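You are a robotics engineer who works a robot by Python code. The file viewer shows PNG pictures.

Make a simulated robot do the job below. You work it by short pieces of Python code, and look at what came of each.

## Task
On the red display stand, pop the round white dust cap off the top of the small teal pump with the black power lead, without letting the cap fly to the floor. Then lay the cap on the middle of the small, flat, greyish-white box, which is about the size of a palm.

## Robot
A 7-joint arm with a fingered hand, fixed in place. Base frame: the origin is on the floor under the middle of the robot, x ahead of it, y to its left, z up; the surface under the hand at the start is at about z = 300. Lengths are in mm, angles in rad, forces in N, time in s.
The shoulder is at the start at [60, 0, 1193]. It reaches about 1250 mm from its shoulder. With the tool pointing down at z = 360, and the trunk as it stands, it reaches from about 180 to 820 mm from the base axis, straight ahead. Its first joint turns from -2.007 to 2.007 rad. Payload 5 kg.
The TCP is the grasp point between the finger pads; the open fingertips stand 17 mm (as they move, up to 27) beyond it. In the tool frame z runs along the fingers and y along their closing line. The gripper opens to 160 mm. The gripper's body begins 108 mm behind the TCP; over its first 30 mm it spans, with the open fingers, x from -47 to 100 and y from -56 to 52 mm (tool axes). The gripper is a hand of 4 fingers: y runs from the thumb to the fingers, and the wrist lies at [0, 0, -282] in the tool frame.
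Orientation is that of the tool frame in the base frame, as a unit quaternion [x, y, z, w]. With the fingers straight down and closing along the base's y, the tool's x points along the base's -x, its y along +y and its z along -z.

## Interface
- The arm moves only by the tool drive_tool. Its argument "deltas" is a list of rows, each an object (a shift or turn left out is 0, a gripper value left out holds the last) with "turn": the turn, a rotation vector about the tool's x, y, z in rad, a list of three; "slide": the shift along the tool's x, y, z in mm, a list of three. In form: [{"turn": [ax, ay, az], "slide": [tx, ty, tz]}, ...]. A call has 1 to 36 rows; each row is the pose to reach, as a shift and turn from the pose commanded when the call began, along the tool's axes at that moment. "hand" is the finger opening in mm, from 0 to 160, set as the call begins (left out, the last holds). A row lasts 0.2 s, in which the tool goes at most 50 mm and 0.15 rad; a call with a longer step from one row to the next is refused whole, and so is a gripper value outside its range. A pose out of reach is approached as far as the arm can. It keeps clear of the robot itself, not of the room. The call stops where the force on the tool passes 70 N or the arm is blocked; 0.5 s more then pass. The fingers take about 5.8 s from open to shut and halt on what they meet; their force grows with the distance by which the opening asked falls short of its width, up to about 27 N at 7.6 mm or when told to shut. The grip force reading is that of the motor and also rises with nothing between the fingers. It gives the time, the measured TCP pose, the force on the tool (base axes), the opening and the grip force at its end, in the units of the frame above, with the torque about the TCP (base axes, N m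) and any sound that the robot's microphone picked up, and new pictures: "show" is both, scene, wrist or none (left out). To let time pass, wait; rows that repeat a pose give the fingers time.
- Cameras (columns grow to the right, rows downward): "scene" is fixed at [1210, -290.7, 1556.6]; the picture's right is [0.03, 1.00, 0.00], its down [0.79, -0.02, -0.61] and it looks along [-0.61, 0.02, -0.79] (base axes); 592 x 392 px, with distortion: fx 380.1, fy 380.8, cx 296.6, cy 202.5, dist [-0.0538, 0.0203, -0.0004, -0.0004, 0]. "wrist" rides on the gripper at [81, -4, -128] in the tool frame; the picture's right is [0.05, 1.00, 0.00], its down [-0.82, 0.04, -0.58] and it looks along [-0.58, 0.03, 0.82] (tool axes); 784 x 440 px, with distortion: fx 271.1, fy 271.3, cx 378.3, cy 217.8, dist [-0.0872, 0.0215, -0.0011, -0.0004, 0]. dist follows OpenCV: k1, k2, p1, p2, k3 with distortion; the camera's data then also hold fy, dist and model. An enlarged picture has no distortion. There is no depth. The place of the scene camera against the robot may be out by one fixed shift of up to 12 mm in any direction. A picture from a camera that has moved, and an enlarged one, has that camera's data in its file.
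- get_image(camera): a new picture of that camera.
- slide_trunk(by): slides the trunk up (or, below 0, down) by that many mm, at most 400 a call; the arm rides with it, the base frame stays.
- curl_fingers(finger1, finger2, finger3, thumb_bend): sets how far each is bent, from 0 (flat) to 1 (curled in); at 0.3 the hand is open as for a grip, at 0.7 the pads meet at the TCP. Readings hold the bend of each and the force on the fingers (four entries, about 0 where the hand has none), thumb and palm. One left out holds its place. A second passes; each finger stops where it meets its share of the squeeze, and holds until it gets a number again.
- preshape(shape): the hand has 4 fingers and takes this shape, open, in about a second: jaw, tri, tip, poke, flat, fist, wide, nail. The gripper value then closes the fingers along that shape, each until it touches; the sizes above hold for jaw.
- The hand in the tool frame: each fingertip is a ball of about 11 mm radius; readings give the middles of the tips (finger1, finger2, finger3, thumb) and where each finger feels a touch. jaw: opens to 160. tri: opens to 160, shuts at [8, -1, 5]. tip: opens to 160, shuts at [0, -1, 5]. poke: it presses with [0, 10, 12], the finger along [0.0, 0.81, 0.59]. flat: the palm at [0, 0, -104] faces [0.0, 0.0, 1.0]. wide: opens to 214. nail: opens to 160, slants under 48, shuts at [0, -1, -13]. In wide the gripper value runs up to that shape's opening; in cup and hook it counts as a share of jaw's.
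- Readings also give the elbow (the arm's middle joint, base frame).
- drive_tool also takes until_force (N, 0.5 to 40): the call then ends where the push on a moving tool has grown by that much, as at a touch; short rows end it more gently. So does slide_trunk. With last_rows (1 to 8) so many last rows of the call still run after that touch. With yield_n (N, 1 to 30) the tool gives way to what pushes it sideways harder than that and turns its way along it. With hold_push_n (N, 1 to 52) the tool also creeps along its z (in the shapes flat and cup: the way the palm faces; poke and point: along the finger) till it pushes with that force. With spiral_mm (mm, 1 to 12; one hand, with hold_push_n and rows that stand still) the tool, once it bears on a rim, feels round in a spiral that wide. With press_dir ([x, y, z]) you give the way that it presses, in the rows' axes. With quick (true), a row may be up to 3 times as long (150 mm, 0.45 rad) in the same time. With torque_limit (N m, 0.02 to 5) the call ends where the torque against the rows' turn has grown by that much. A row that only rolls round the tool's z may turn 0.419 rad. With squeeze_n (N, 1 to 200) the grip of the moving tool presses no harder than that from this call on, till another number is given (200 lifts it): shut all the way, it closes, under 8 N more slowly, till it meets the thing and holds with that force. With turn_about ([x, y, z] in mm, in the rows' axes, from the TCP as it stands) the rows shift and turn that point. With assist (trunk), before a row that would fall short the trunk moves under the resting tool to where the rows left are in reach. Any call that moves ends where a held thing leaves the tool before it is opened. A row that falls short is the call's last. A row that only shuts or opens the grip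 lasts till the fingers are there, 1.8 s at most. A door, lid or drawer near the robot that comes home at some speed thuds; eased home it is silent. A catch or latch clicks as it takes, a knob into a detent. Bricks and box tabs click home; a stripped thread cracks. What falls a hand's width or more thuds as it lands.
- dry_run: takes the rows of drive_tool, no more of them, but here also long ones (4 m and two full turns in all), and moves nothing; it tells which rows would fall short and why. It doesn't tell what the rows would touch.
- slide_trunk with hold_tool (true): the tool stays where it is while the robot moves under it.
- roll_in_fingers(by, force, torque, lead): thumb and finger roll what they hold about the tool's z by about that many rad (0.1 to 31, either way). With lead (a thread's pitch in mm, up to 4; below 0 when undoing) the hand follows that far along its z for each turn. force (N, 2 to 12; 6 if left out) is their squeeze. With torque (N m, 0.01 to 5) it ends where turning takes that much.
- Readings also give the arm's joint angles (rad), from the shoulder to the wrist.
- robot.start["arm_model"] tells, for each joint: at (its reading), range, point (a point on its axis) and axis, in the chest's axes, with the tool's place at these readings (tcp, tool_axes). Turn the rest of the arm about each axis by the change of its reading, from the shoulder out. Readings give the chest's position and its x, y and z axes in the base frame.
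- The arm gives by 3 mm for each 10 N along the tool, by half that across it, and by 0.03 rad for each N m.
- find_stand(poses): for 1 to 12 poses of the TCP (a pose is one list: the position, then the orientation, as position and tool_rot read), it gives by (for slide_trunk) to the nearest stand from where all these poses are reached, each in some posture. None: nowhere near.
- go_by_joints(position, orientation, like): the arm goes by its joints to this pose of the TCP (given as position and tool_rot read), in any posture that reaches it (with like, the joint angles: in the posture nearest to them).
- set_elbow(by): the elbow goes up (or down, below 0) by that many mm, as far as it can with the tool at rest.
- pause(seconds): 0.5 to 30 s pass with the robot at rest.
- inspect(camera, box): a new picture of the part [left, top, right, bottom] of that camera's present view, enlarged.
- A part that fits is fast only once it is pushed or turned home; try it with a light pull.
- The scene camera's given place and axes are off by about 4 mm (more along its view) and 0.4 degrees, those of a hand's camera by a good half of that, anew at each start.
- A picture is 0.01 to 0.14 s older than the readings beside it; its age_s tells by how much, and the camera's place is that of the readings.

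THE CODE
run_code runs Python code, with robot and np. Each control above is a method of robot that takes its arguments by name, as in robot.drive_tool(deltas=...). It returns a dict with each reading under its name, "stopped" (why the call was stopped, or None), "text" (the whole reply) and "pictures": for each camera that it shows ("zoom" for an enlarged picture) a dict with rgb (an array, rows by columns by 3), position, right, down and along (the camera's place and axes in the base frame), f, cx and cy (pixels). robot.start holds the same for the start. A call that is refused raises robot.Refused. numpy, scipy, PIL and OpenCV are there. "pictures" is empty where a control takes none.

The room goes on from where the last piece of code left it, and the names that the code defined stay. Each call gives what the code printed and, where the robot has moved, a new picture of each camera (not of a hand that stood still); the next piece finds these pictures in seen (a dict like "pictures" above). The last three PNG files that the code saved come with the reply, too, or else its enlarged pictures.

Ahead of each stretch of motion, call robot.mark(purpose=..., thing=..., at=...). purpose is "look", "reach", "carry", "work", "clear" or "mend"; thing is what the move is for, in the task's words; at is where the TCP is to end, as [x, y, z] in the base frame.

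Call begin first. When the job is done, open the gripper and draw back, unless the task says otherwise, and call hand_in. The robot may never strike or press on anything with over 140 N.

Request:
begin()

```text
The code runs in /workdir/runs/start0.
time_s: 0.0
position: [429.5, -105.5, 1077.1]
tool_rot: [0.001, 1.0, 0.0, 0.0]
ft_force: [0.2, 0.1, 0.2]
moment: [-0.01, 0.01, 0.03]
width: 160.2
finger_force: 0.2
shape: jaw
bend: [0.3, 0.3, 0.3, 0.3]
finger forces: [0.0, 0.1, 0.0, 0.0, 0.0, 0.0]
fingertips: [[30.3, 89.7, 7.2], [-0.4, 90.5, 6.9], [-30.8, 89.9, 7.3], [0.1, -91.5, 3.4]]
joint angles: [0.126, 0.037, -0.154, 2.426, 0.009, 0.679, -1.857]
elbow: [119.2, -15.4, 1690.2]
trunk travel left (down, up): [-548.0, 442.0]
chest position: [0.3, -0.0, 1192.3]
chest axes: [[1.0, -0.0004, 0.0], [0.0004, 1.0, 0.0], [0.0, 0.0, 1.0]]
at 0 s; pictures: scene, wrist
```

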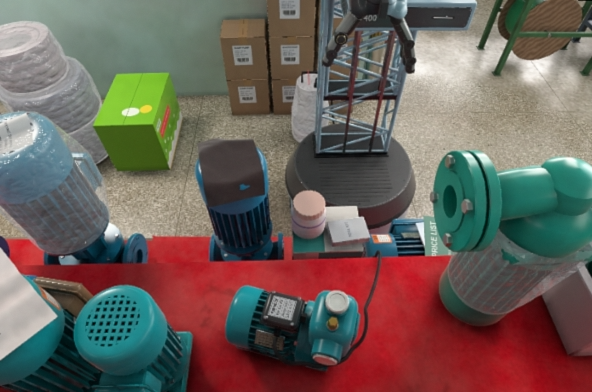

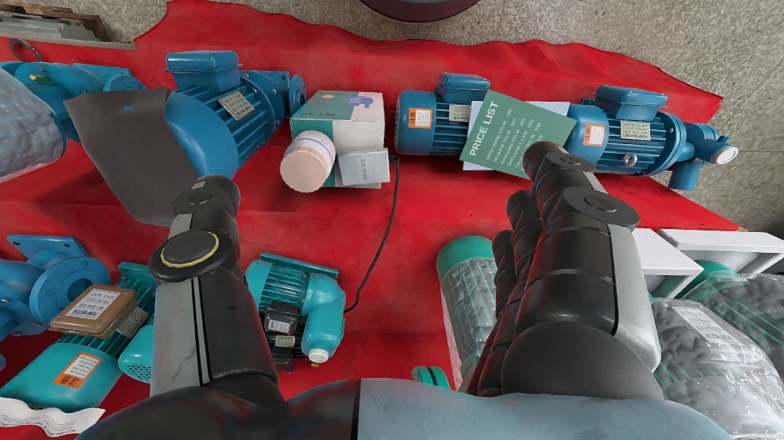

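```python
from PIL import Image
import cv2, json
s=robot.start
print({k:v for k,v in s.items() if k not in('pictures','text')})
for c,p in s['pictures'].items():
    print(c,{k:v for k,v in p.items() if k!='rgb'})
z1=robot.inspect(camera='scene',box=[290,270,390,370])
z2=robot.inspect(camera='scene',box=[280,180,390,270])
z3=robot.inspect(camera='wrist',box=[270,290,370,390])
for i,z in enumerate([z1,z2,z3]):
    p=z['pictures']['zoom']; print(p['rgb'].shape,{k:v for k,v in p.items() if k!='rgb'})
```

```text
{'stopped': None, 'time_s': 0.0, 'position': [429.5, -105.5, 1077.1], 'tool_rot': [0.001, 1.0, 0.0, 0.0], 'ft_force': [0.2, 0.1, 0.2], 'moment': [-0.01, 0.01, 0.03], 'width': 160.2, 'finger_force': 0.2, 'shape': 'jaw', 'bend': [0.3, 0.3, 0.3, 0.3], 'finger forces': [0.0, 0.1, 0.0, 0.0, 0.0, 0.0], 'fingertips': [[30.3, 89.7, 7.2], [-0.4, 90.5, 6.9], [-30.8, 89.9, 7.3], [0.1, -91.5, 3.4]], 'joint angles': [0.126, 0.037, -0.154, 2.426, 0.009, 0.679, -1.857], 'elbow': [119.2, -15.4, 1690.2], 'trunk travel left (down, up)': [-548.0, 442.0], 'chest position': [0.3, -0.0, 1192.3], 'chest axes': [[1.0, -0.0004, 0.0], [0.0004, 1.0, 0.0], [0.0, 0.0, 1.0]], 'arm_model': {'at': [0.12514, 0.03613, -0.15429, 2.42671, 0.0089, 0.67911, -1.85633], 'range': [[-1.95477, 1.95477], [-0.31416, 2.70526], [-2.56563, 2.56563], [0.03491, 2.56563], [-2.86234, 2.86234], [-2.00713, 2.00713], [-3.00197, 3.00197]], 'point': [[60.0, 0.0, -99.9], [60.0, 0.0, 0.1], [65.3, -0.7, 149.7], [119.4, -14.2, 497.4], [240.6, -49.5, 409.8], [429.4, -105.0, 166.0], [429.4, -105.0, 96.0]], 'axis': [[0.0, 0.0, -1.0], [0.1248, 0.9922, 0.0], [0.0358, -0.0045, 0.9993], [0.2756, 0.9613, -0.0055], [0.6027, -0.1773, -0.7781], [0.2822, 0.9593, 0.0001], [0.0001, 0.0, -1.0]], 'slides': [False, False, False, False, False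, False, False], 'tcp': [429.4, -105.0, -115.7], 'tool_axes': [[-1.0, 0.0005, -0.0001], [0.0005, 1.0, 0.0], [0.0001, 0.0, -1.0]]}}
scene {'position': array([1210. , -290.7, 1556.6]), 'right': array([0.03  , 0.9995, 0.    ]), 'down': array([ 0.7885, -0.0237, -0.6145]), 'along': array([-0.6143,  0.0185, -0.7889]), 'f': 380.1, 'cx': 296.6, 'cy': 202.5, 'fy': 380.8, 'dist': array([-0.0538,  0.0203, -0.0004, -0.0004,  0.    ]), 'model': 'radial', 'age_s': 0.099}
wrist {'position': array([ 345.9, -107.9, 1203.6]), 'right': array([-5.140e-02,  9.987e-01, -2.000e-04]), 'down': array([0.8165, 0.0421, 0.5759]), 'along': array([ 0.5751,  0.0294, -0.8176]), 'f': 271.1, 'cx': 378.3, 'cy': 217.8, 'fy': 271.3, 'dist': array([-0.0872,  0.0215, -0.0011, -0.0004,  0.    ]), 'model': 'radial', 'age_s': 0.093}
(393, 592, 3) {'position': array([1210. , -290.7, 1556.6]), 'right': array([0.03  , 0.9995, 0.    ]), 'down': array([ 0.7885, -0.0237, -0.6145]), 'along': array([-0.6143,  0.0185, -0.7889]), 'f': 1462.5, 'cx': 126.6, 'cy': -259.7, 'age_s': 0.099}
(393, 592, 3) {'position': array([1210. , -290.7, 1556.6]), 'right': array([0.03  , 0.9995, 0.    ]), 'down': array([ 0.7885, -0.0237, -0.6145]), 'along': array([-0.6143,  0.0185, -0.7889]), 'f': 1653.9, 'cx': 127.7, 'cy': 97.8, 'age_s': 0.099}
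(443, 784, 3) {'position': array([ 345.9, -107.9, 1203.6]), 'right': array([-5.140e-02,  9.987e-01, -2.000e-04]), 'down': array([0.8165, 0.0421, 0.5759]), 'along': array([ 0.5751,  0.0294, -0.8176]), 'f': 1112.6, 'cx': 642.0, 'cy': -298.4, 'age_s': 0.093}
at 0 s; pictures: 002_zoom.png, 003_zoom.png, 004_zoom.png
```

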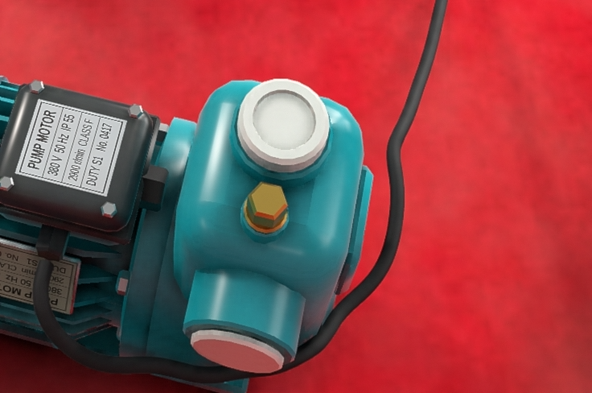

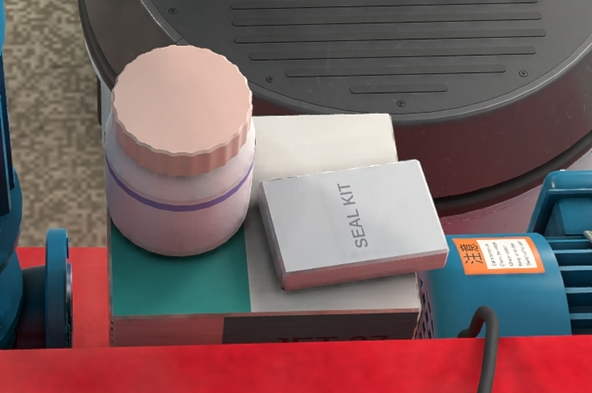

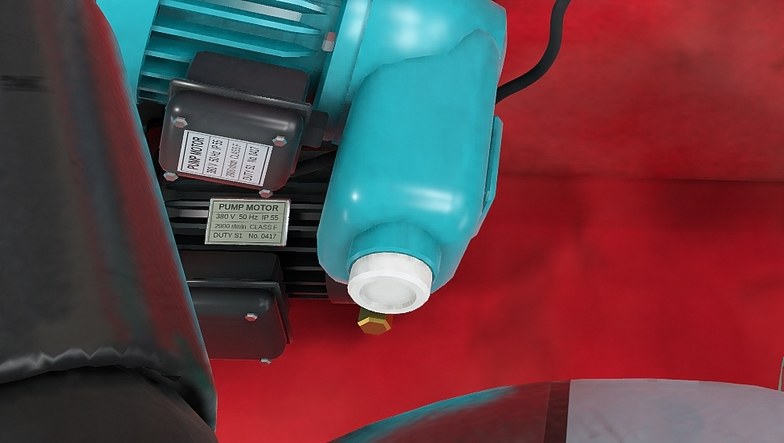

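```python
def zoom(cam,box,name=None,scale=1):
    p=robot.inspect(camera=cam,box=box)['pictures']['zoom']
    if name:
        im=Image.fromarray(p['rgb']); im.resize((int(im.width*scale),int(im.height*scale)),Image.LANCZOS).save(name)
    return p
def ray(p,u,v):
    if 'dist' in p:
        K=np.array([[p['f'],0,p['cx']],[0,p.get('fy',p['f']),p['cy']],[0,0,1]])
        x,y=cv2.undistortPoints(np.array([[[u,v]]],float),K,np.array(p['dist']))[0,0]
    else:
        x=(u-p['cx'])/p['f'];y=(v-p['cy'])/p['f']
    d=p['right']*x+p['down']*y+p['along']
    return np.array(p['position'],float),d/np.linalg.norm(d)
def tri(*rays):
    A=np.zeros((3,3));b=np.zeros(3)
    for o,d in rays:
        M=np.eye(3)-np.outer(d,d);A+=M;b+=M@o
    X=np.linalg.solve(A,b)
    return X,[float(np.linalg.norm(np.cross(X-o,d))) for o,d in rays]
def proj(p,X):
    d=np.array(X,float)-p['position']
    x=d@p['right']/(d@p['along']);y=d@p['down']/(d@p['along'])
    if 'dist' in p:
        k1,k2,p1,p2,k3=p['dist'];r2=x*x+y*y;c=1+k1*r2+k2*r2*r2
        x,y=x*c+2*p1*x*y+p2*(r2+2*x*x),y*c+p1*(r2+2*y*y)+2*p2*x*y
    return np.array([p['cx']+p['f']*x,p['cy']+p.get('fy',p['f'])*y])
def atz(r,z):
    o,d=r;return o+d*(z-o[2])/d[2]
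P1=z1['pictures']['zoom'];P2=z2['pictures']['zoom'];P3=z3['pictures']['zoom']
print(tri(ray(P1,283.5,118),ray(P3,388.5,292)))
print(tri(ray(P1,266,200),ray(P3,373.5,327)))
sc=zoom('scene',[312,280,362,330],'a.png',2)
wc=zoom('wrist',[295,335,345,375],'b.png',1.5)
wb=zoom('wrist',[320,135,410,200],'c.png',1.5)
for p in (sc,wc,wb):print(p['f'],p['cx'],p['cy'],p['rgb'].shape)
```

```text
(array([ 931.79381618, -208.9531326 ,  909.54531325]), [0.07541021658810715, 0.07541021658813349])
(array([ 970.25475278, -220.31304541,  908.92796422]), [0.2728608354037196, 0.27286083540372574])
2942.4 -19.2 -600.5 (393, 592, 3)
2740.1 1000.2 -1206.6 (443, 784, 3)
1824.2 482.5 562.8 (443, 784, 3)
at 0 s; pictures: a.png, b.png, c.png
```

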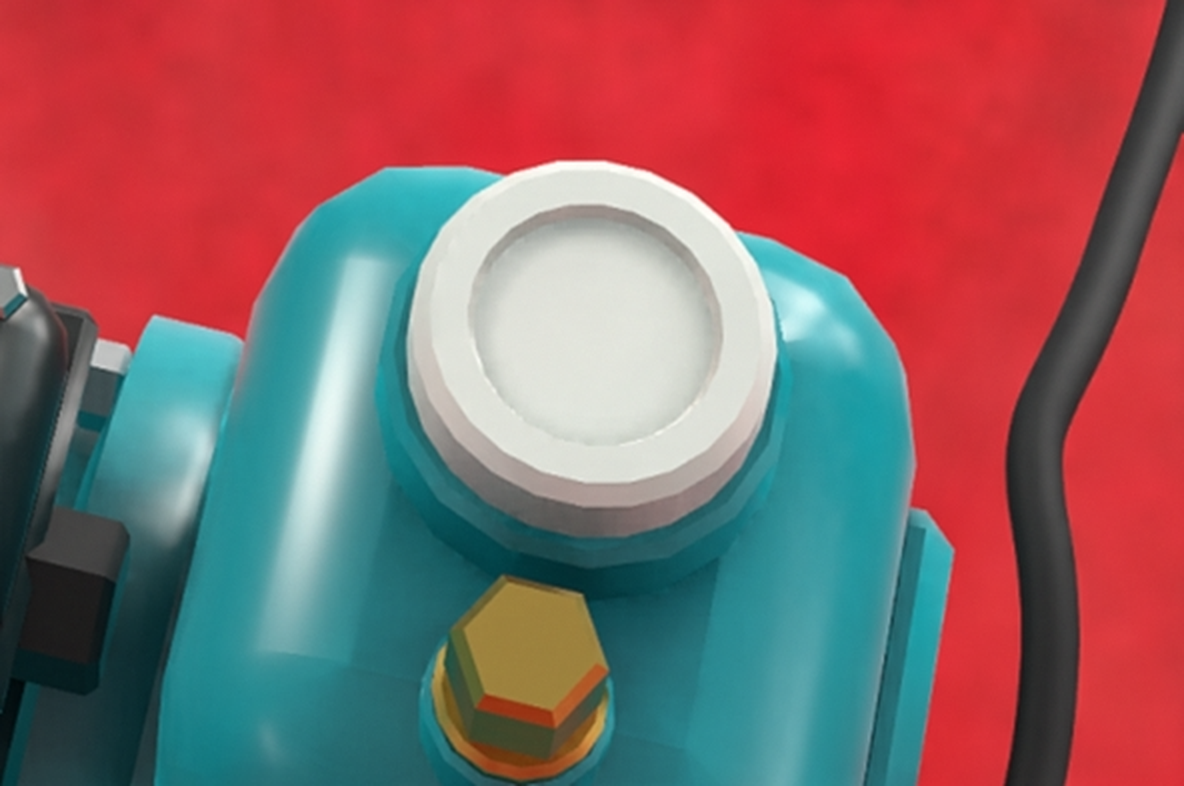

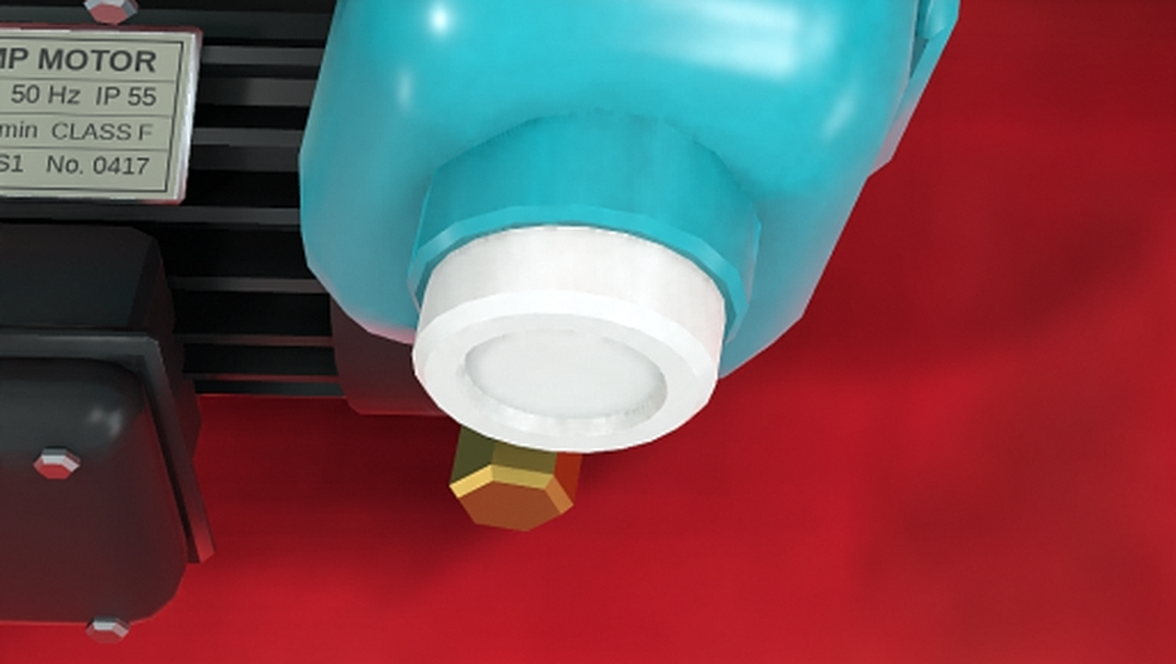

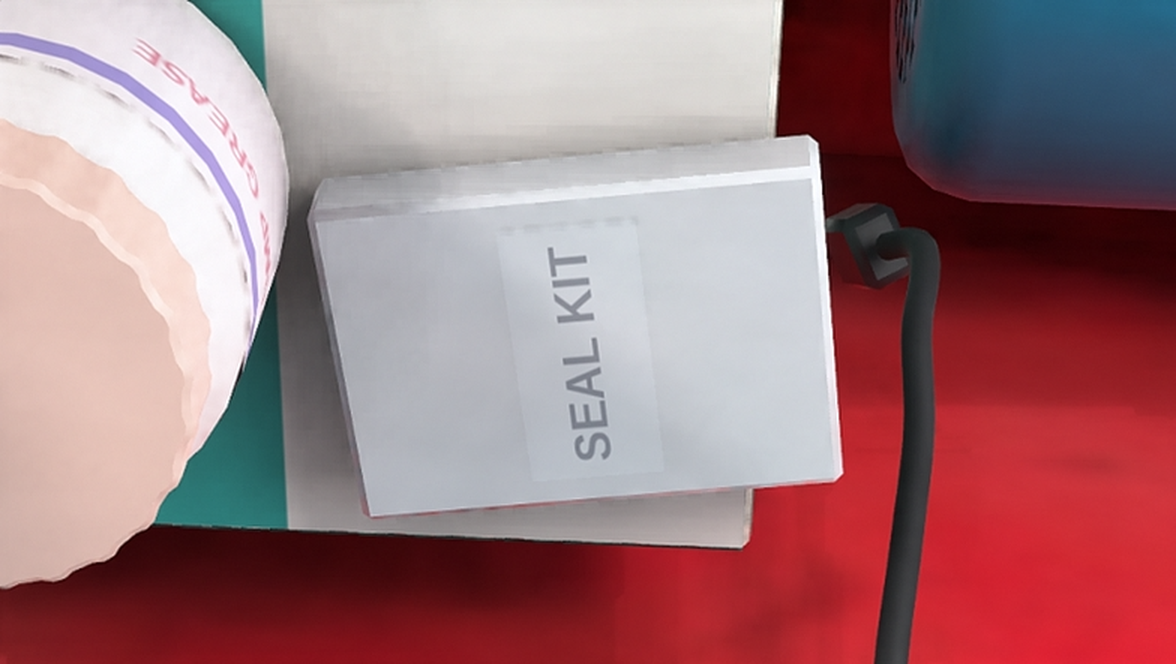

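```python
C,e=tri(ray(sc,596/2,324/2),ray(wc,566/1.5,382/1.5));print('cap top',C,e)
print('dia scene',np.linalg.norm(atz(ray(sc,408/2,340/2),C[2]-3)-atz(ray(sc,777/2,340/2),C[2]-3)))
print('dia wrist',np.linalg.norm(atz(ray(wc,413/1.5,357/1.5),C[2]-3)-atz(ray(wc,719/1.5,375/1.5),C[2]-3)))
# cap height: near side
for dz in (0,3,6,10,14,18,22,30,36): print(dz, proj(wc,C+[-22,4,-dz])*1.5, proj(sc,C+[22,-4,-dz])*2)
# box corners
bs=[(262,182),(419,161),(446,251),(284,272)]
bw=[(320,222),(812,179),(836,478),(371,514)]
BC=[]
for a,b in zip(bs,bw):
    X,e=tri(ray(P2,*a),ray(wb,b[0]/1.5,b[1]/1.5));print(X,e);BC.append(X)
BC=np.array(BC);print(BC.mean(0),np.linalg.norm(BC-np.roll(BC,1,0),axis=1))
S0=s['pictures']['scene'];W0=s['pictures']['wrist']
print('jar top',tri(ray(P2,182,101),ray(W0,303,172)))
Image.fromarray(S0['rgb']).resize((1776,1176),Image.LANCZOS).save('a.png')
Image.fromarray(W0['rgb']).resize((1568,880),Image.LANCZOS).save('b.png')
```

```text
cap top [ 932.86100264 -208.66968083  910.48131285] [0.18467217216214823, 0.18467217216222473]
dia scene 42.8507782472114
dia wrist 42.645166847223855
0 [581.0938727  300.42400273] [581.33485427 508.43754194]
3 [585.09460324 278.66231031] [579.14657637 518.58711136]
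6 [589.06069705 257.08902193] [576.97369767 528.66525692]
10 [594.29571575 228.61350582] [574.10020075 541.99297753]
14 [599.47099381 200.46294481] [571.25341478 555.19680865]
18 [604.58754801 172.63180799] [568.43296904 568.27846974]
22 [609.64637225 145.1146893 ] [565.63849963 581.23964857]
30 [619.59469541  91.0014851 ] [560.12606749 606.80715658]
36 [626.91146657  51.20242288] [556.05732147 625.67862628]
[ 577.78765781 -182.10389196  649.73350358] [0.2723235757854193, 0.27232357578541083]
[563.32655038 -76.321229   649.29908043] [1.8673956258777589, 1.8673956258777578]
[634.33630147 -67.03290664 647.37455993] [0.6283805018950868, 0.6283805018950562]
[ 648.07843543 -173.22087395  648.84351769] [0.0141056344979991, 0.014105634497959466]
[ 605.88223627 -124.66972539  648.81266541] [ 70.85544088 106.76743012  71.64050154 107.08355842]
jar top (array([ 575.44588075, -238.25607581,  737.46996416]), [0.7502967386377347, 0.7502967386378263])
at 0 s; pictures: a.png, b.png
```

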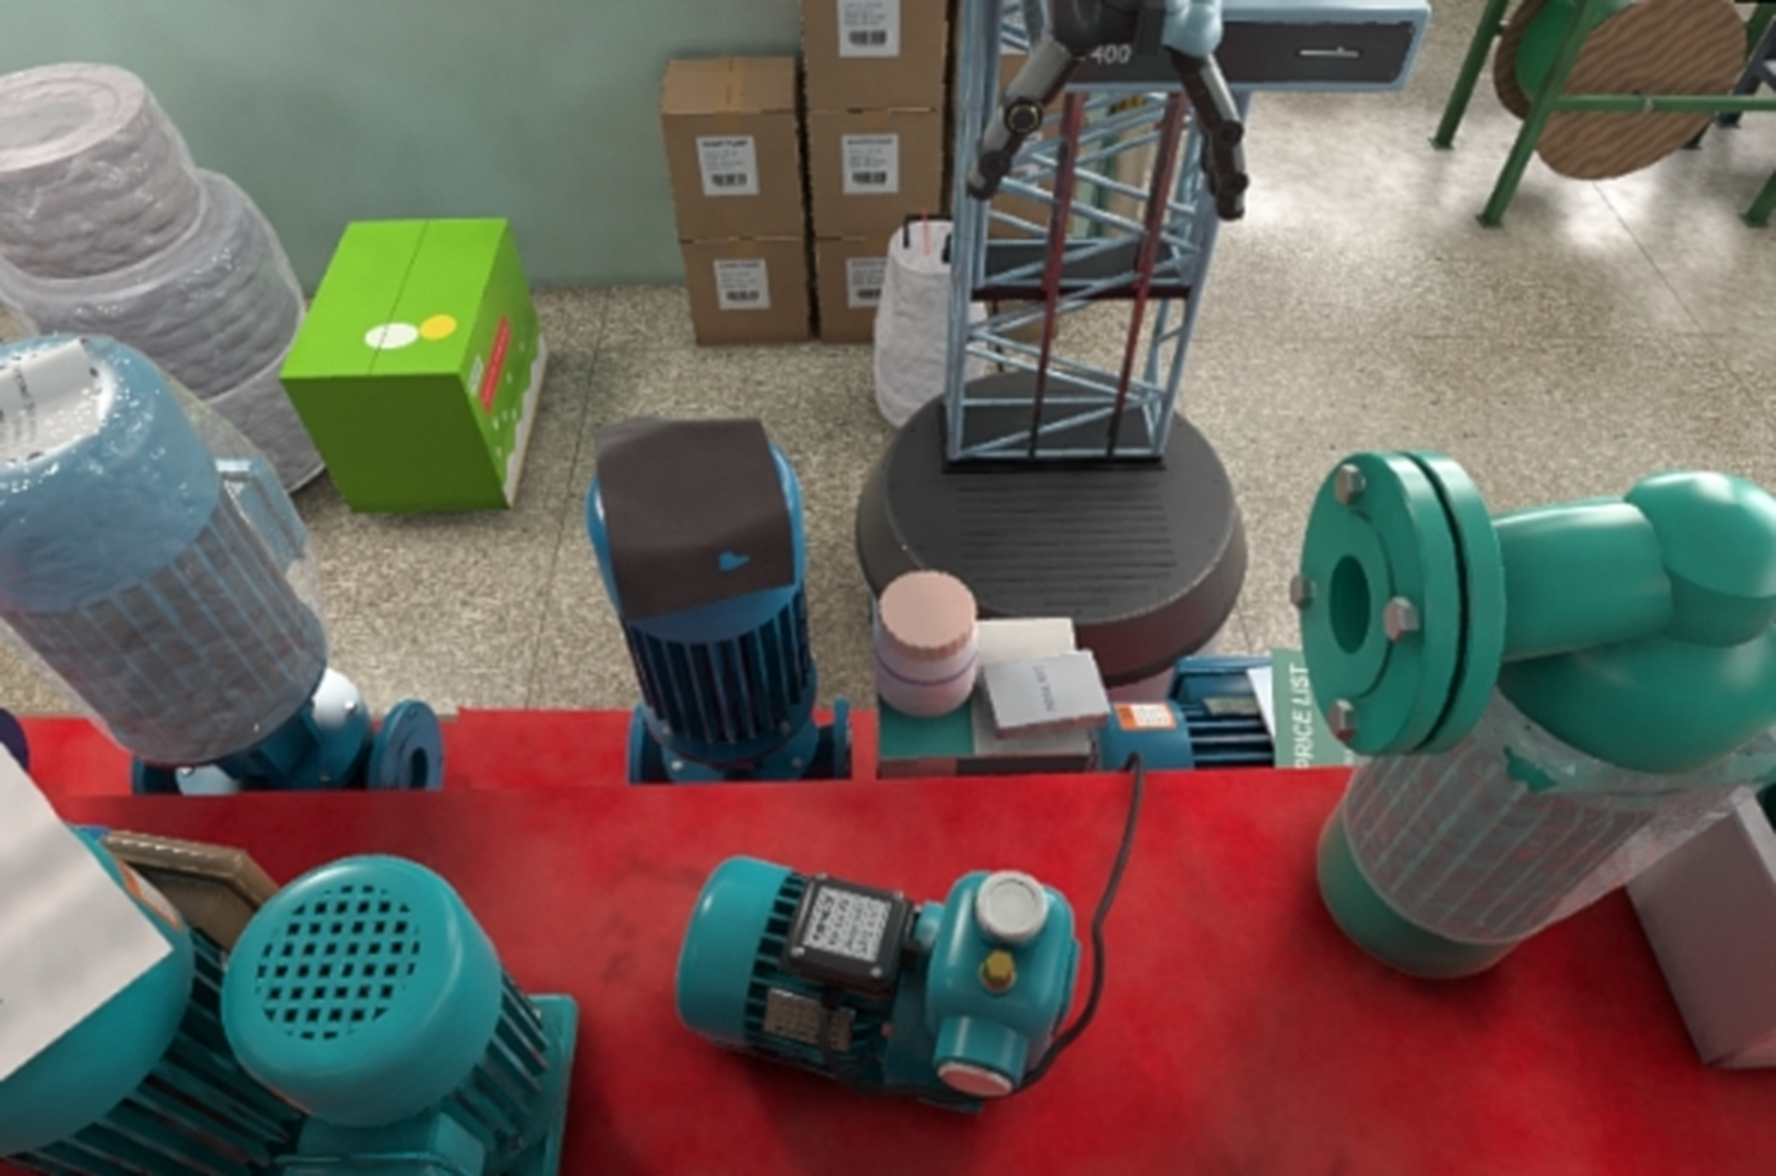

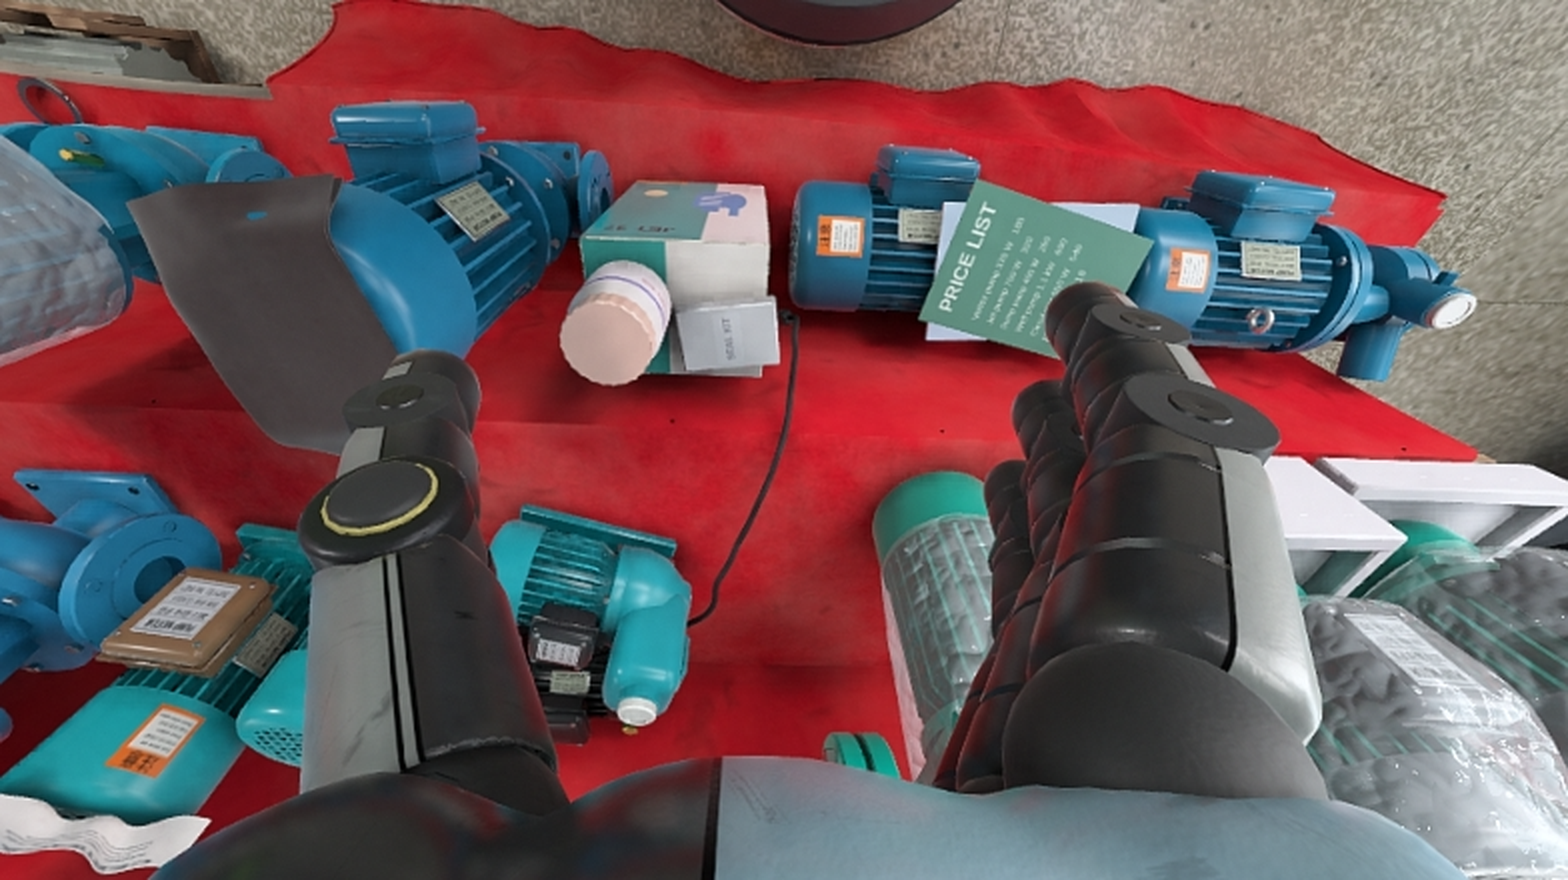

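```python
f1=zoom('scene',[420,140,520,260],'a.png',2)
f2=zoom('wrist',[395,350,465,395],'b.png',1.5)
h1=zoom('scene',[310,0,430,85],'c.png',2)
from scipy.spatial.transform import Rotation as Rot
R0=Rot.from_quat(s['tool_rot']).as_matrix()
for t in s['fingertips']:
    X=np.array(s['position'])+R0@t;print(X,proj(h1,X)*2,proj(W0,X)*2)
print('flange bottom',tri(ray(S0,1400/3,752/3),ray(W0,850/2,735/2)))
print('cord at edge',tri(ray(S0,1138/3,765/3),ray(W0,785/2,425/2)))
print('term box',tri(ray(P1,77,148),ray(P3,224,158)))
print('blue top',tri(ray(S0,733/3,560/3),ray(W0,300/2,350/2)), tri(ray(S0,597/3,430/3),ray(W0,128/2,202/2)), tri(ray(S0,758/3,420/3),ray(W0,335/2,178/2)))
print(robot.find_stand(poses=[[933,-209,912,0,1,0,0],[933,-209,1000,0,1,0,0],[606,-125,660,0,1,0,0]]))
```

```text
[ 399.37946042  -15.73957946 1069.9       ] [881.86101424 511.40993668] [1084.21552952  327.20228986]
[ 430.08099902  -15.000981   1070.2       ] [909.34797954 575.94636065] [1048.47287699  421.61444873]
[ 460.47973822  -15.66177974 1069.8       ] [931.61364568 645.27745396] [1013.78358604  496.28190346]
[ 429.21700038 -196.999617   1073.7       ] [201.64978781 573.59458927] [432.7170818  398.76851948]
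flange bottom (array([869.01298506,  18.7573428 , 960.06399251]), [10.801179496174024, 10.801179496173999])
cord at edge (array([704.26842823, -54.80570615, 670.19247673]), [1.0376680019148377, 1.037668001914817])
term box (array([ 917.03639728, -308.32786064,  846.4145739 ]), [1.4086698831113504, 1.4086698831113647])
blue top (array([ 554.82490599, -431.61721506,  821.2473128 ]), [32.6513713550868, 32.65137135508689]) (array([ 433.42096656, -535.91364   ,  833.67886929]), [0.5667173618648553, 0.5667173618649269]) (array([ 415.89065718, -389.04055112,  824.8244092 ]), [1.1244179289798126, 1.1244179289799994])
{'stopped': None, 'text': 'by: 0.0', 'by': 0.0, 'pictures': {}}
at 0 s; pictures: scene, wrist, a.png, b.png, c.png
```

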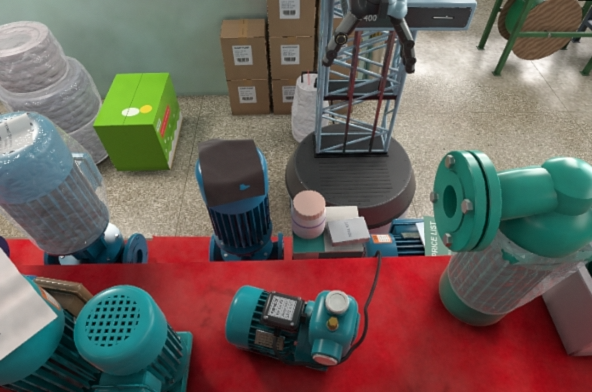

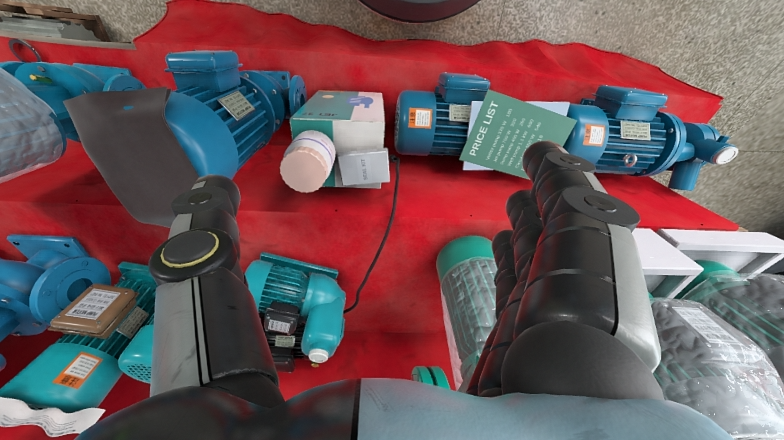

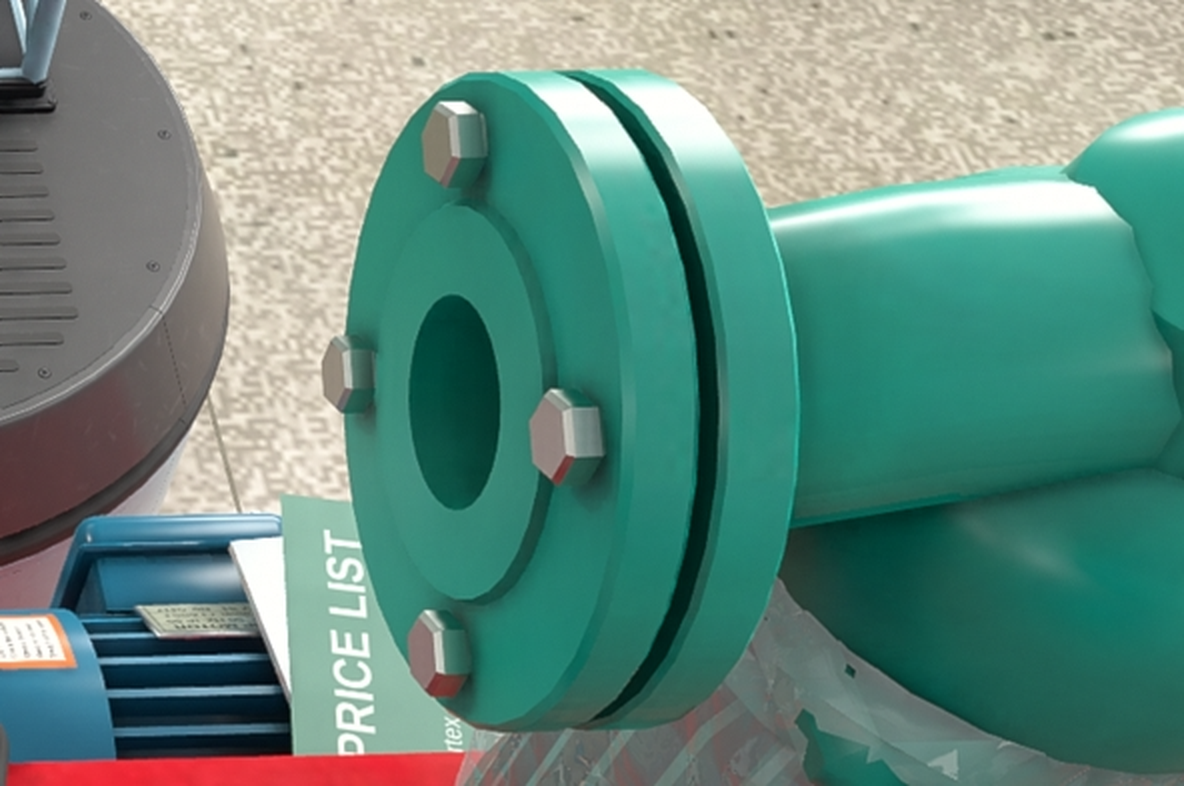

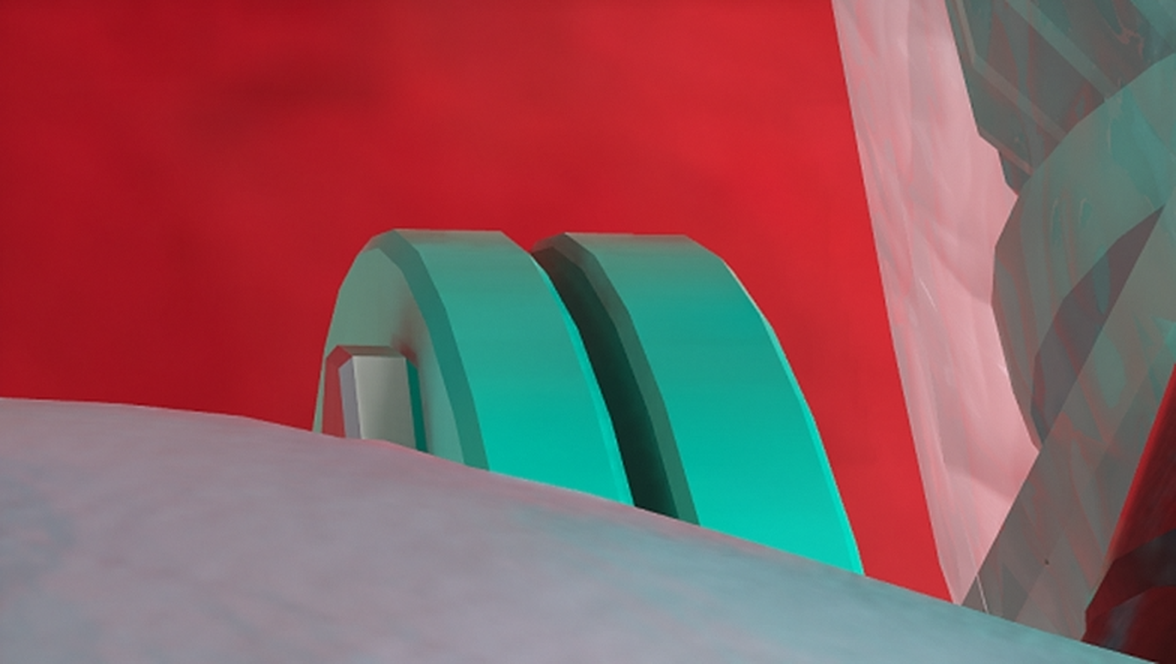

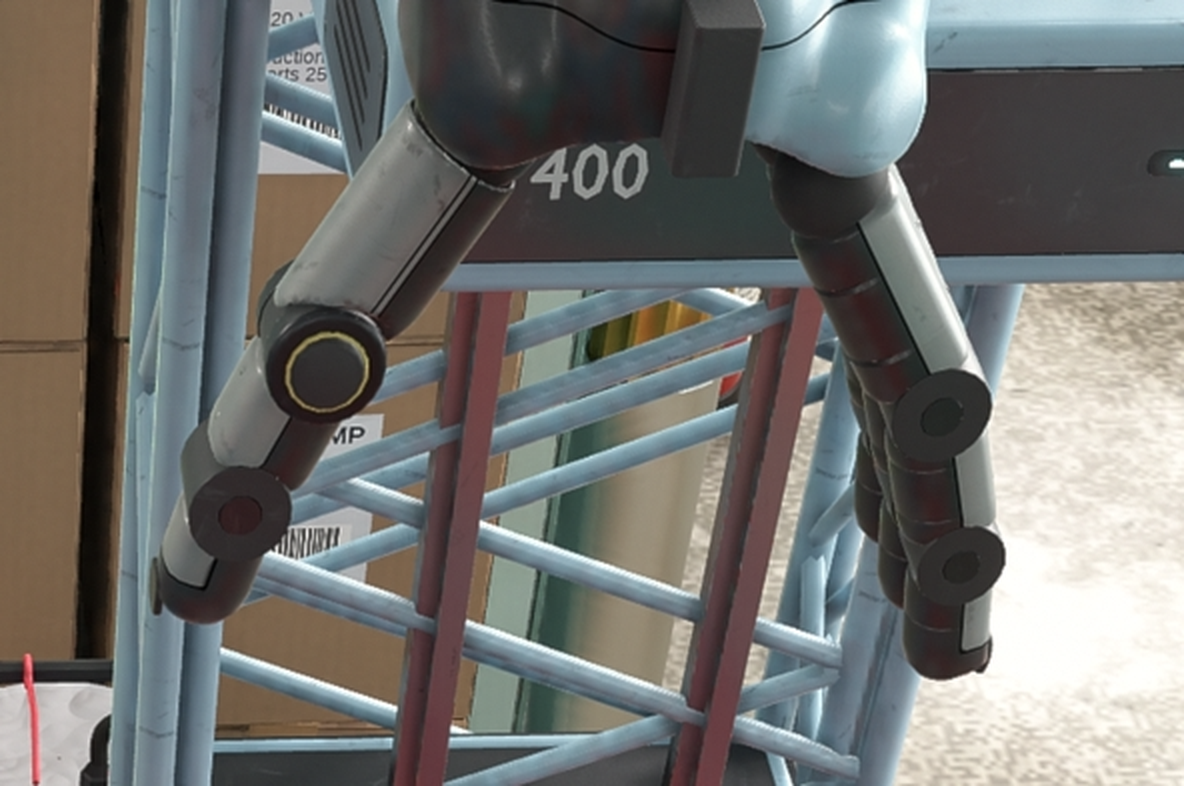

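```python
B,e=tri(ray(f1,333/2,375/2),ray(f2,334/1.5,405/1.5));print(B,e)
from scipy.optimize import least_squares
obs=np.array([(333,375),(438,145),(548,438),(425,652)])/2
def bolts(q):
    c=q[:3];r,yaw,ph=q[3:]
    u=np.array([np.cos(yaw),np.sin(yaw),0]);w=np.array([0,0,1])
    return np.array([c+r*(np.cos(ph-k*np.pi/2)*u+np.sin(ph-k*np.pi/2)*w) for k in range(4)])
res=least_squares(lambda q:np.r_[np.concatenate([proj(f1,b)-o for b,o in zip(bolts(q),obs)]),bolts(q)[0]-B],np.r_[B+[40,0,40],55,0,np.pi*1.25])
print(res.x,res.cost);print(bolts(res.x))

state={'p':np.array(s['position'],float),'R':Rot.from_quat(s['tool_rot'])}
def rows_for(poses):
    p0,R=state['p'],state['R']
    return [{'slide':[float(x) for x in R.inv().apply(np.array(p)-p0)],'turn':[float(x) for x in (R.inv()*r).as_rotvec()]} for p,r in poses]
Rd=Rot.from_quat([0,1,0,0])
print(robot.dry_run(deltas=rows_for([([700,-205,1040],Rd),([900,-209,990],Rd),([933,-209,912],Rd),([933,-209,990],Rd),([650,-140,900],Rd),([606,-125,660],Rd)]))['text'])
```

```text
[ 783.33873098  -31.36513274 1013.80230331] [1.6859399233785606, 1.6859399233784587]
[ 8.29810727e+02 -2.95664508e+01  1.06100108e+03  6.57105741e+01
  5.07894114e-03  3.92585963e+00] 2.5285421629277804
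[[ 783.29440396  -29.80270654 1014.58927577]
 [ 783.39952197  -29.80217265 1107.51800146]
 [ 876.32704908  -29.33019515 1107.4128821 ]
 [ 876.22193108  -29.33072904 1014.48415641]]
every row is in reach
fingertips at the last pose, as now bent (base frame): [[576.0, -34.0, 654.0], [606.0, -34.0, 654.0], [636.0, -34.0, 654.0], [606.0, -216.0, 657.0]]
at 0 s; pictures: scene, wrist
```

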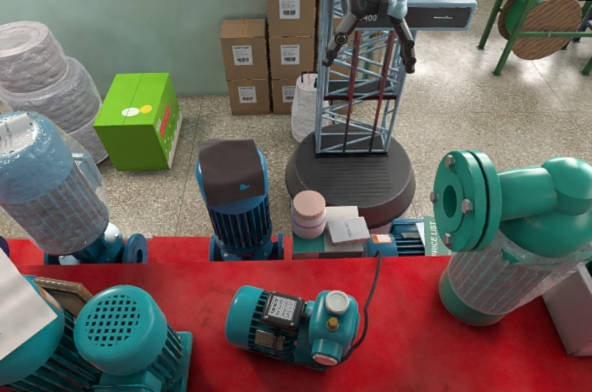

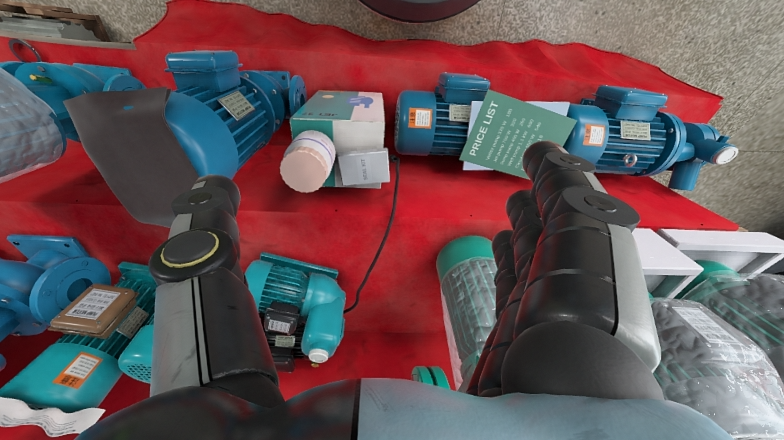

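```python
robot.mark(purpose='reach',thing='round white dust cap',at=[933,-209,920])
r=robot.preshape(shape='tri');print(r['text'])
```

```text
time_s: 0.9
position: [429.5, -105.3, 1077.1]
tool_rot: [0.0, 1.0, 0.0, 0.0]
ft_force: [-0.7, 0.7, -0.7]
moment: [-0.05, 0.04, -0.05]
width: 160.2
finger_force: 0.1
shape: tri
bend: [0.3, 0.3, 0.06, 0.29]
finger forces: [0.0, 0.0, 0.0, 0.0, 0.0, 0.0]
fingertips: [[30.3, 89.7, 7.2], [-0.4, 90.5, 6.9], [-29.9, 117.9, -9.2], [0.0, -93.2, 4.5]]
joint angles: [0.126, 0.037, -0.154, 2.426, 0.009, 0.679, -1.857]
elbow: [119.2, -15.4, 1690.2]
trunk travel left (down, up): [-548.0, 442.0]
chest position: [0.3, -0.0, 1192.3]
chest axes: [[1.0, 0.0001, 0.0], [-0.0001, 1.0, 0.0], [0.0, 0.0, 1.0]]
at 1 s; pictures: scene, wrist
```

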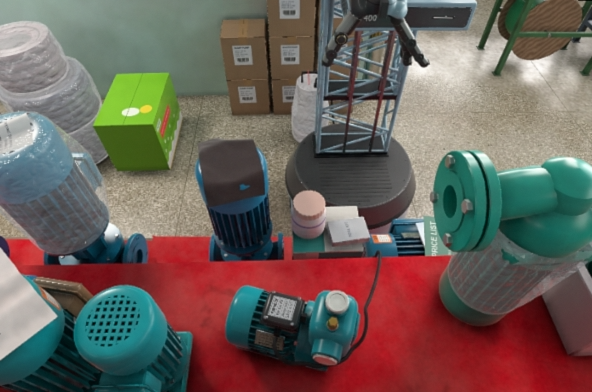

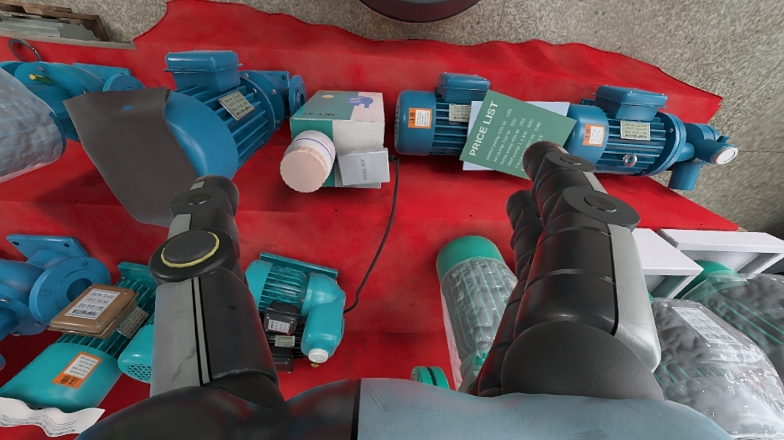

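```python
from scipy.spatial.transform import Slerp
from math import comb
def bez(ctrl,n,R1=None,ease=True):
    ctrl=np.array([state['p']]+list(ctrl),float);k=len(ctrl)-1
    t=np.linspace(0,1,400)
    P=sum(comb(k,i)*np.outer(t**i*(1-t)**(k-i),ctrl[i]) for i in range(k+1))
    L=np.r_[0,np.cumsum(np.linalg.norm(np.diff(P,axis=0),axis=1))]
    u=np.arange(1,n+1)/n
    if ease:u=u*u*(3-2*u)
    sl=Slerp([0,1],Rot.concatenate([state['R'],R1 if R1 is not None else state['R']]))
    return [(np.array([np.interp(a*L[-1],L,P[:,j]) for j in range(3)]),sl(min(1,a))) for a in u]
def go(poses,**kw):
    r=robot.drive_tool(deltas=rows_for(poses),**kw)
    if r['stopped'] is None:
        state['p']=np.array(poses[-1][0],float);state['R']=poses[-1][1]
    else:
        state['p']=np.array(r['position'],float);state['R']=Rot.from_quat(r['tool_rot'])
    print(r['text']);return r
path=bez([[560,-215,1070],[700,-215,1050],[930,-208,1030],[941,-208,965]],19,Rd)
print(np.array([p for p,_ in path]).round())
robot.mark(purpose='reach',thing='round white dust cap',at=[941,-208,965])
r=go(path,hand=64)
```

```text
[[ 433. -108. 1077.]
 [ 443. -116. 1076.]
 [ 459. -128. 1075.]
 [ 481. -142. 1074.]
 [ 509. -157. 1071.]
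 [ 542. -172. 1068.]
 [ 580. -184. 1064.]
 [ 621. -193. 1060.]
 [ 663. -200. 1054.]
 [ 707. -205. 1048.]
 [ 750. -208. 1042.]
 [ 791. -209. 1034.]
 [ 830. -210. 1026.]
 [ 865. -209. 1016.]
 [ 895. -209. 1005.]
 [ 918. -209.  993.]
 [ 933. -208.  980.]
 [ 940. -208.  969.]
 [ 941. -208.  965.]]
time_s: 3.5
position: [568.8, -155.9, 1065.6]
tool_rot: [-0.016, 1.0, 0.0, 0.007]
ft_force: [0.8, -0.8, -0.7]
moment: [0.13, -0.08, 0.0]
width: 65.6
finger_force: 3.1
shape: tri
bend: [0.55, 0.55, 0.09, 0.52]
finger forces: [0.0, 0.0, 0.0, 0.0, 0.1, 0.0]
fingertips: [[30.3, 40.9, 5.9], [0.3, 41.2, 4.9], [-30.0, 115.3, -6.5], [-0.5, -47.8, 4.0]]
joint angles: [0.269, 0.342, -0.138, 2.072, 0.127, 0.74, -2.094]
elbow: [258.5, -60.6, 1650.2]
joints allow a turn about the tool's z of: [5.934, -2.094]
the forearm leant on something, up to 70 N
trunk travel left (down, up): [-549.0, 441.0]
chest position: [-0.4, 45.0, 1196.7]
chest axes: [[1.0, -0.0003, 0.0006], [0.0004, 0.9993, -0.0384], [-0.0006, 0.0384, 0.9993]]
hardest press of base, trunk or arm so far: 66 N
stops so far: 1
stopped in row 9: the arm was blocked (forearm on something outside); the commanded pose is now the measured one
at 4 s; hardest press of base, trunk or arm so far: 66 N; pictures: scene, wrist
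```

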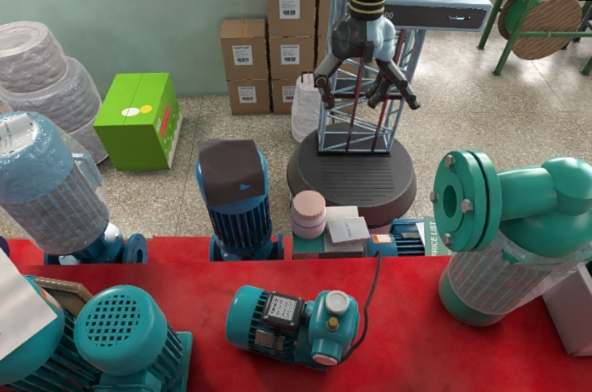

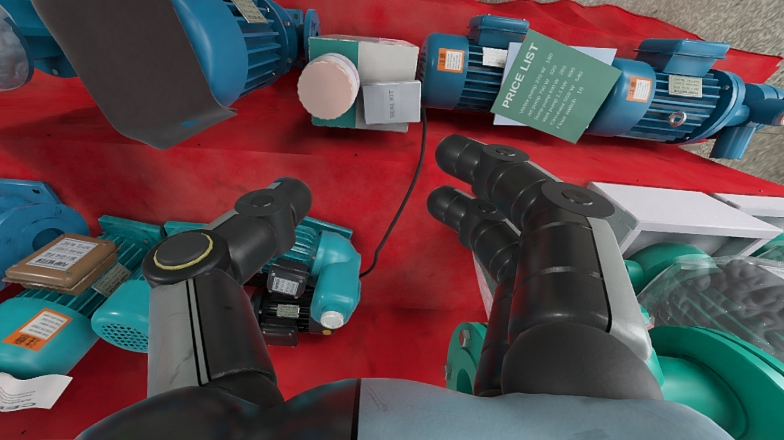

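```python
r1=r
g=robot.get_image(camera='scene');print(g['text']); print({k:v for k,v in g.items() if k not in('pictures','text')})
Image.fromarray(g['pictures']['scene']['rgb']).resize((1776,1176),Image.LANCZOS).save('a.png')
t=zoom('scene',[200,0,500,130],'b.png',2)
g2=robot.get_image(camera='wrist');W1=g2['pictures']['wrist'];print({k:v for k,v in W1.items() if k!='rgb'})
print({k:v for k,v in seen['wrist'].items() if k!='rgb'})
Image.fromarray(W1['rgb']).resize((1568,880),Image.LANCZOS).save('c.png')
am=s['arm_model']
def fk(q,cp=(0,0,1192.3),ca=np.eye(3)):
    R=np.eye(3);t=np.zeros(3);pts=[]
    for i in range(7):
        p=np.array(am['point'][i]);a=np.array(am['axis'][i])
        pts.append(R@p+t)
        Ri=Rot.from_rotvec(a/np.linalg.norm(a)*(q[i]-am['at'][i])).as_matrix()
        t=R@(p-Ri@p)+t;R=R@Ri
    pts.append(R@np.array(am['tcp'])+t)
    return np.array(pts)@np.array(ca)+cp
print(fk(r['joint angles'],r['chest position'],r['chest axes']).round())
print(fk(r['joint angles']).round())
print(proj(W1,C),proj(W1,BC.mean(0)))
```

```text
taken
{'stopped': None, 'taken': ''}
{'position': array([ 486.8, -161.2, 1191.8]), 'right': array([-8.400e-02,  9.964e-01, -6.000e-04]), 'down': array([0.8067, 0.0683, 0.5869]), 'along': array([ 0.5849,  0.0488, -0.8097]), 'f': 271.1, 'cx': 378.3, 'cy': 217.8, 'fy': 271.3, 'dist': array([-0.0872,  0.0215, -0.0011, -0.0004,  0.    ]), 'model': 'radial', 'age_s': 0.111}
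{'position': array([ 486.8, -161.2, 1191.8]), 'right': array([-8.400e-02,  9.964e-01, -6.000e-04]), 'down': array([0.8067, 0.0683, 0.5869]), 'along': array([ 0.5849,  0.0488, -0.8097]), 'f': 271.1, 'cx': 378.3, 'cy': 217.8, 'fy': 271.3, 'dist': array([-0.0872,  0.0215, -0.0011, -0.0004,  0.    ]), 'model': 'radial', 'age_s': 0.111}
[[  60.   41. 1097.]
 [  60.   45. 1197.]
 [ 108.   37. 1338.]
 [ 258.    2. 1655.]
 [ 377.  -56. 1576.]
 [ 565. -156. 1347.]
 [ 566. -156. 1277.]
 [ 568. -156. 1065.]]
[[  60.    0. 1092.]
 [  60.    0. 1192.]
 [ 108.  -13. 1333.]
 [ 259.  -61. 1648.]
 [ 378. -115. 1567.]
 [ 566. -206. 1334.]
 [ 567. -204. 1264.]
 [ 569. -195. 1053.]]
[331.88593503 322.83449468] [392.24465692 102.62118107]
at 4 s; hardest press of base, trunk or arm so far: 66 N; pictures: a.png, b.png, c.png
```

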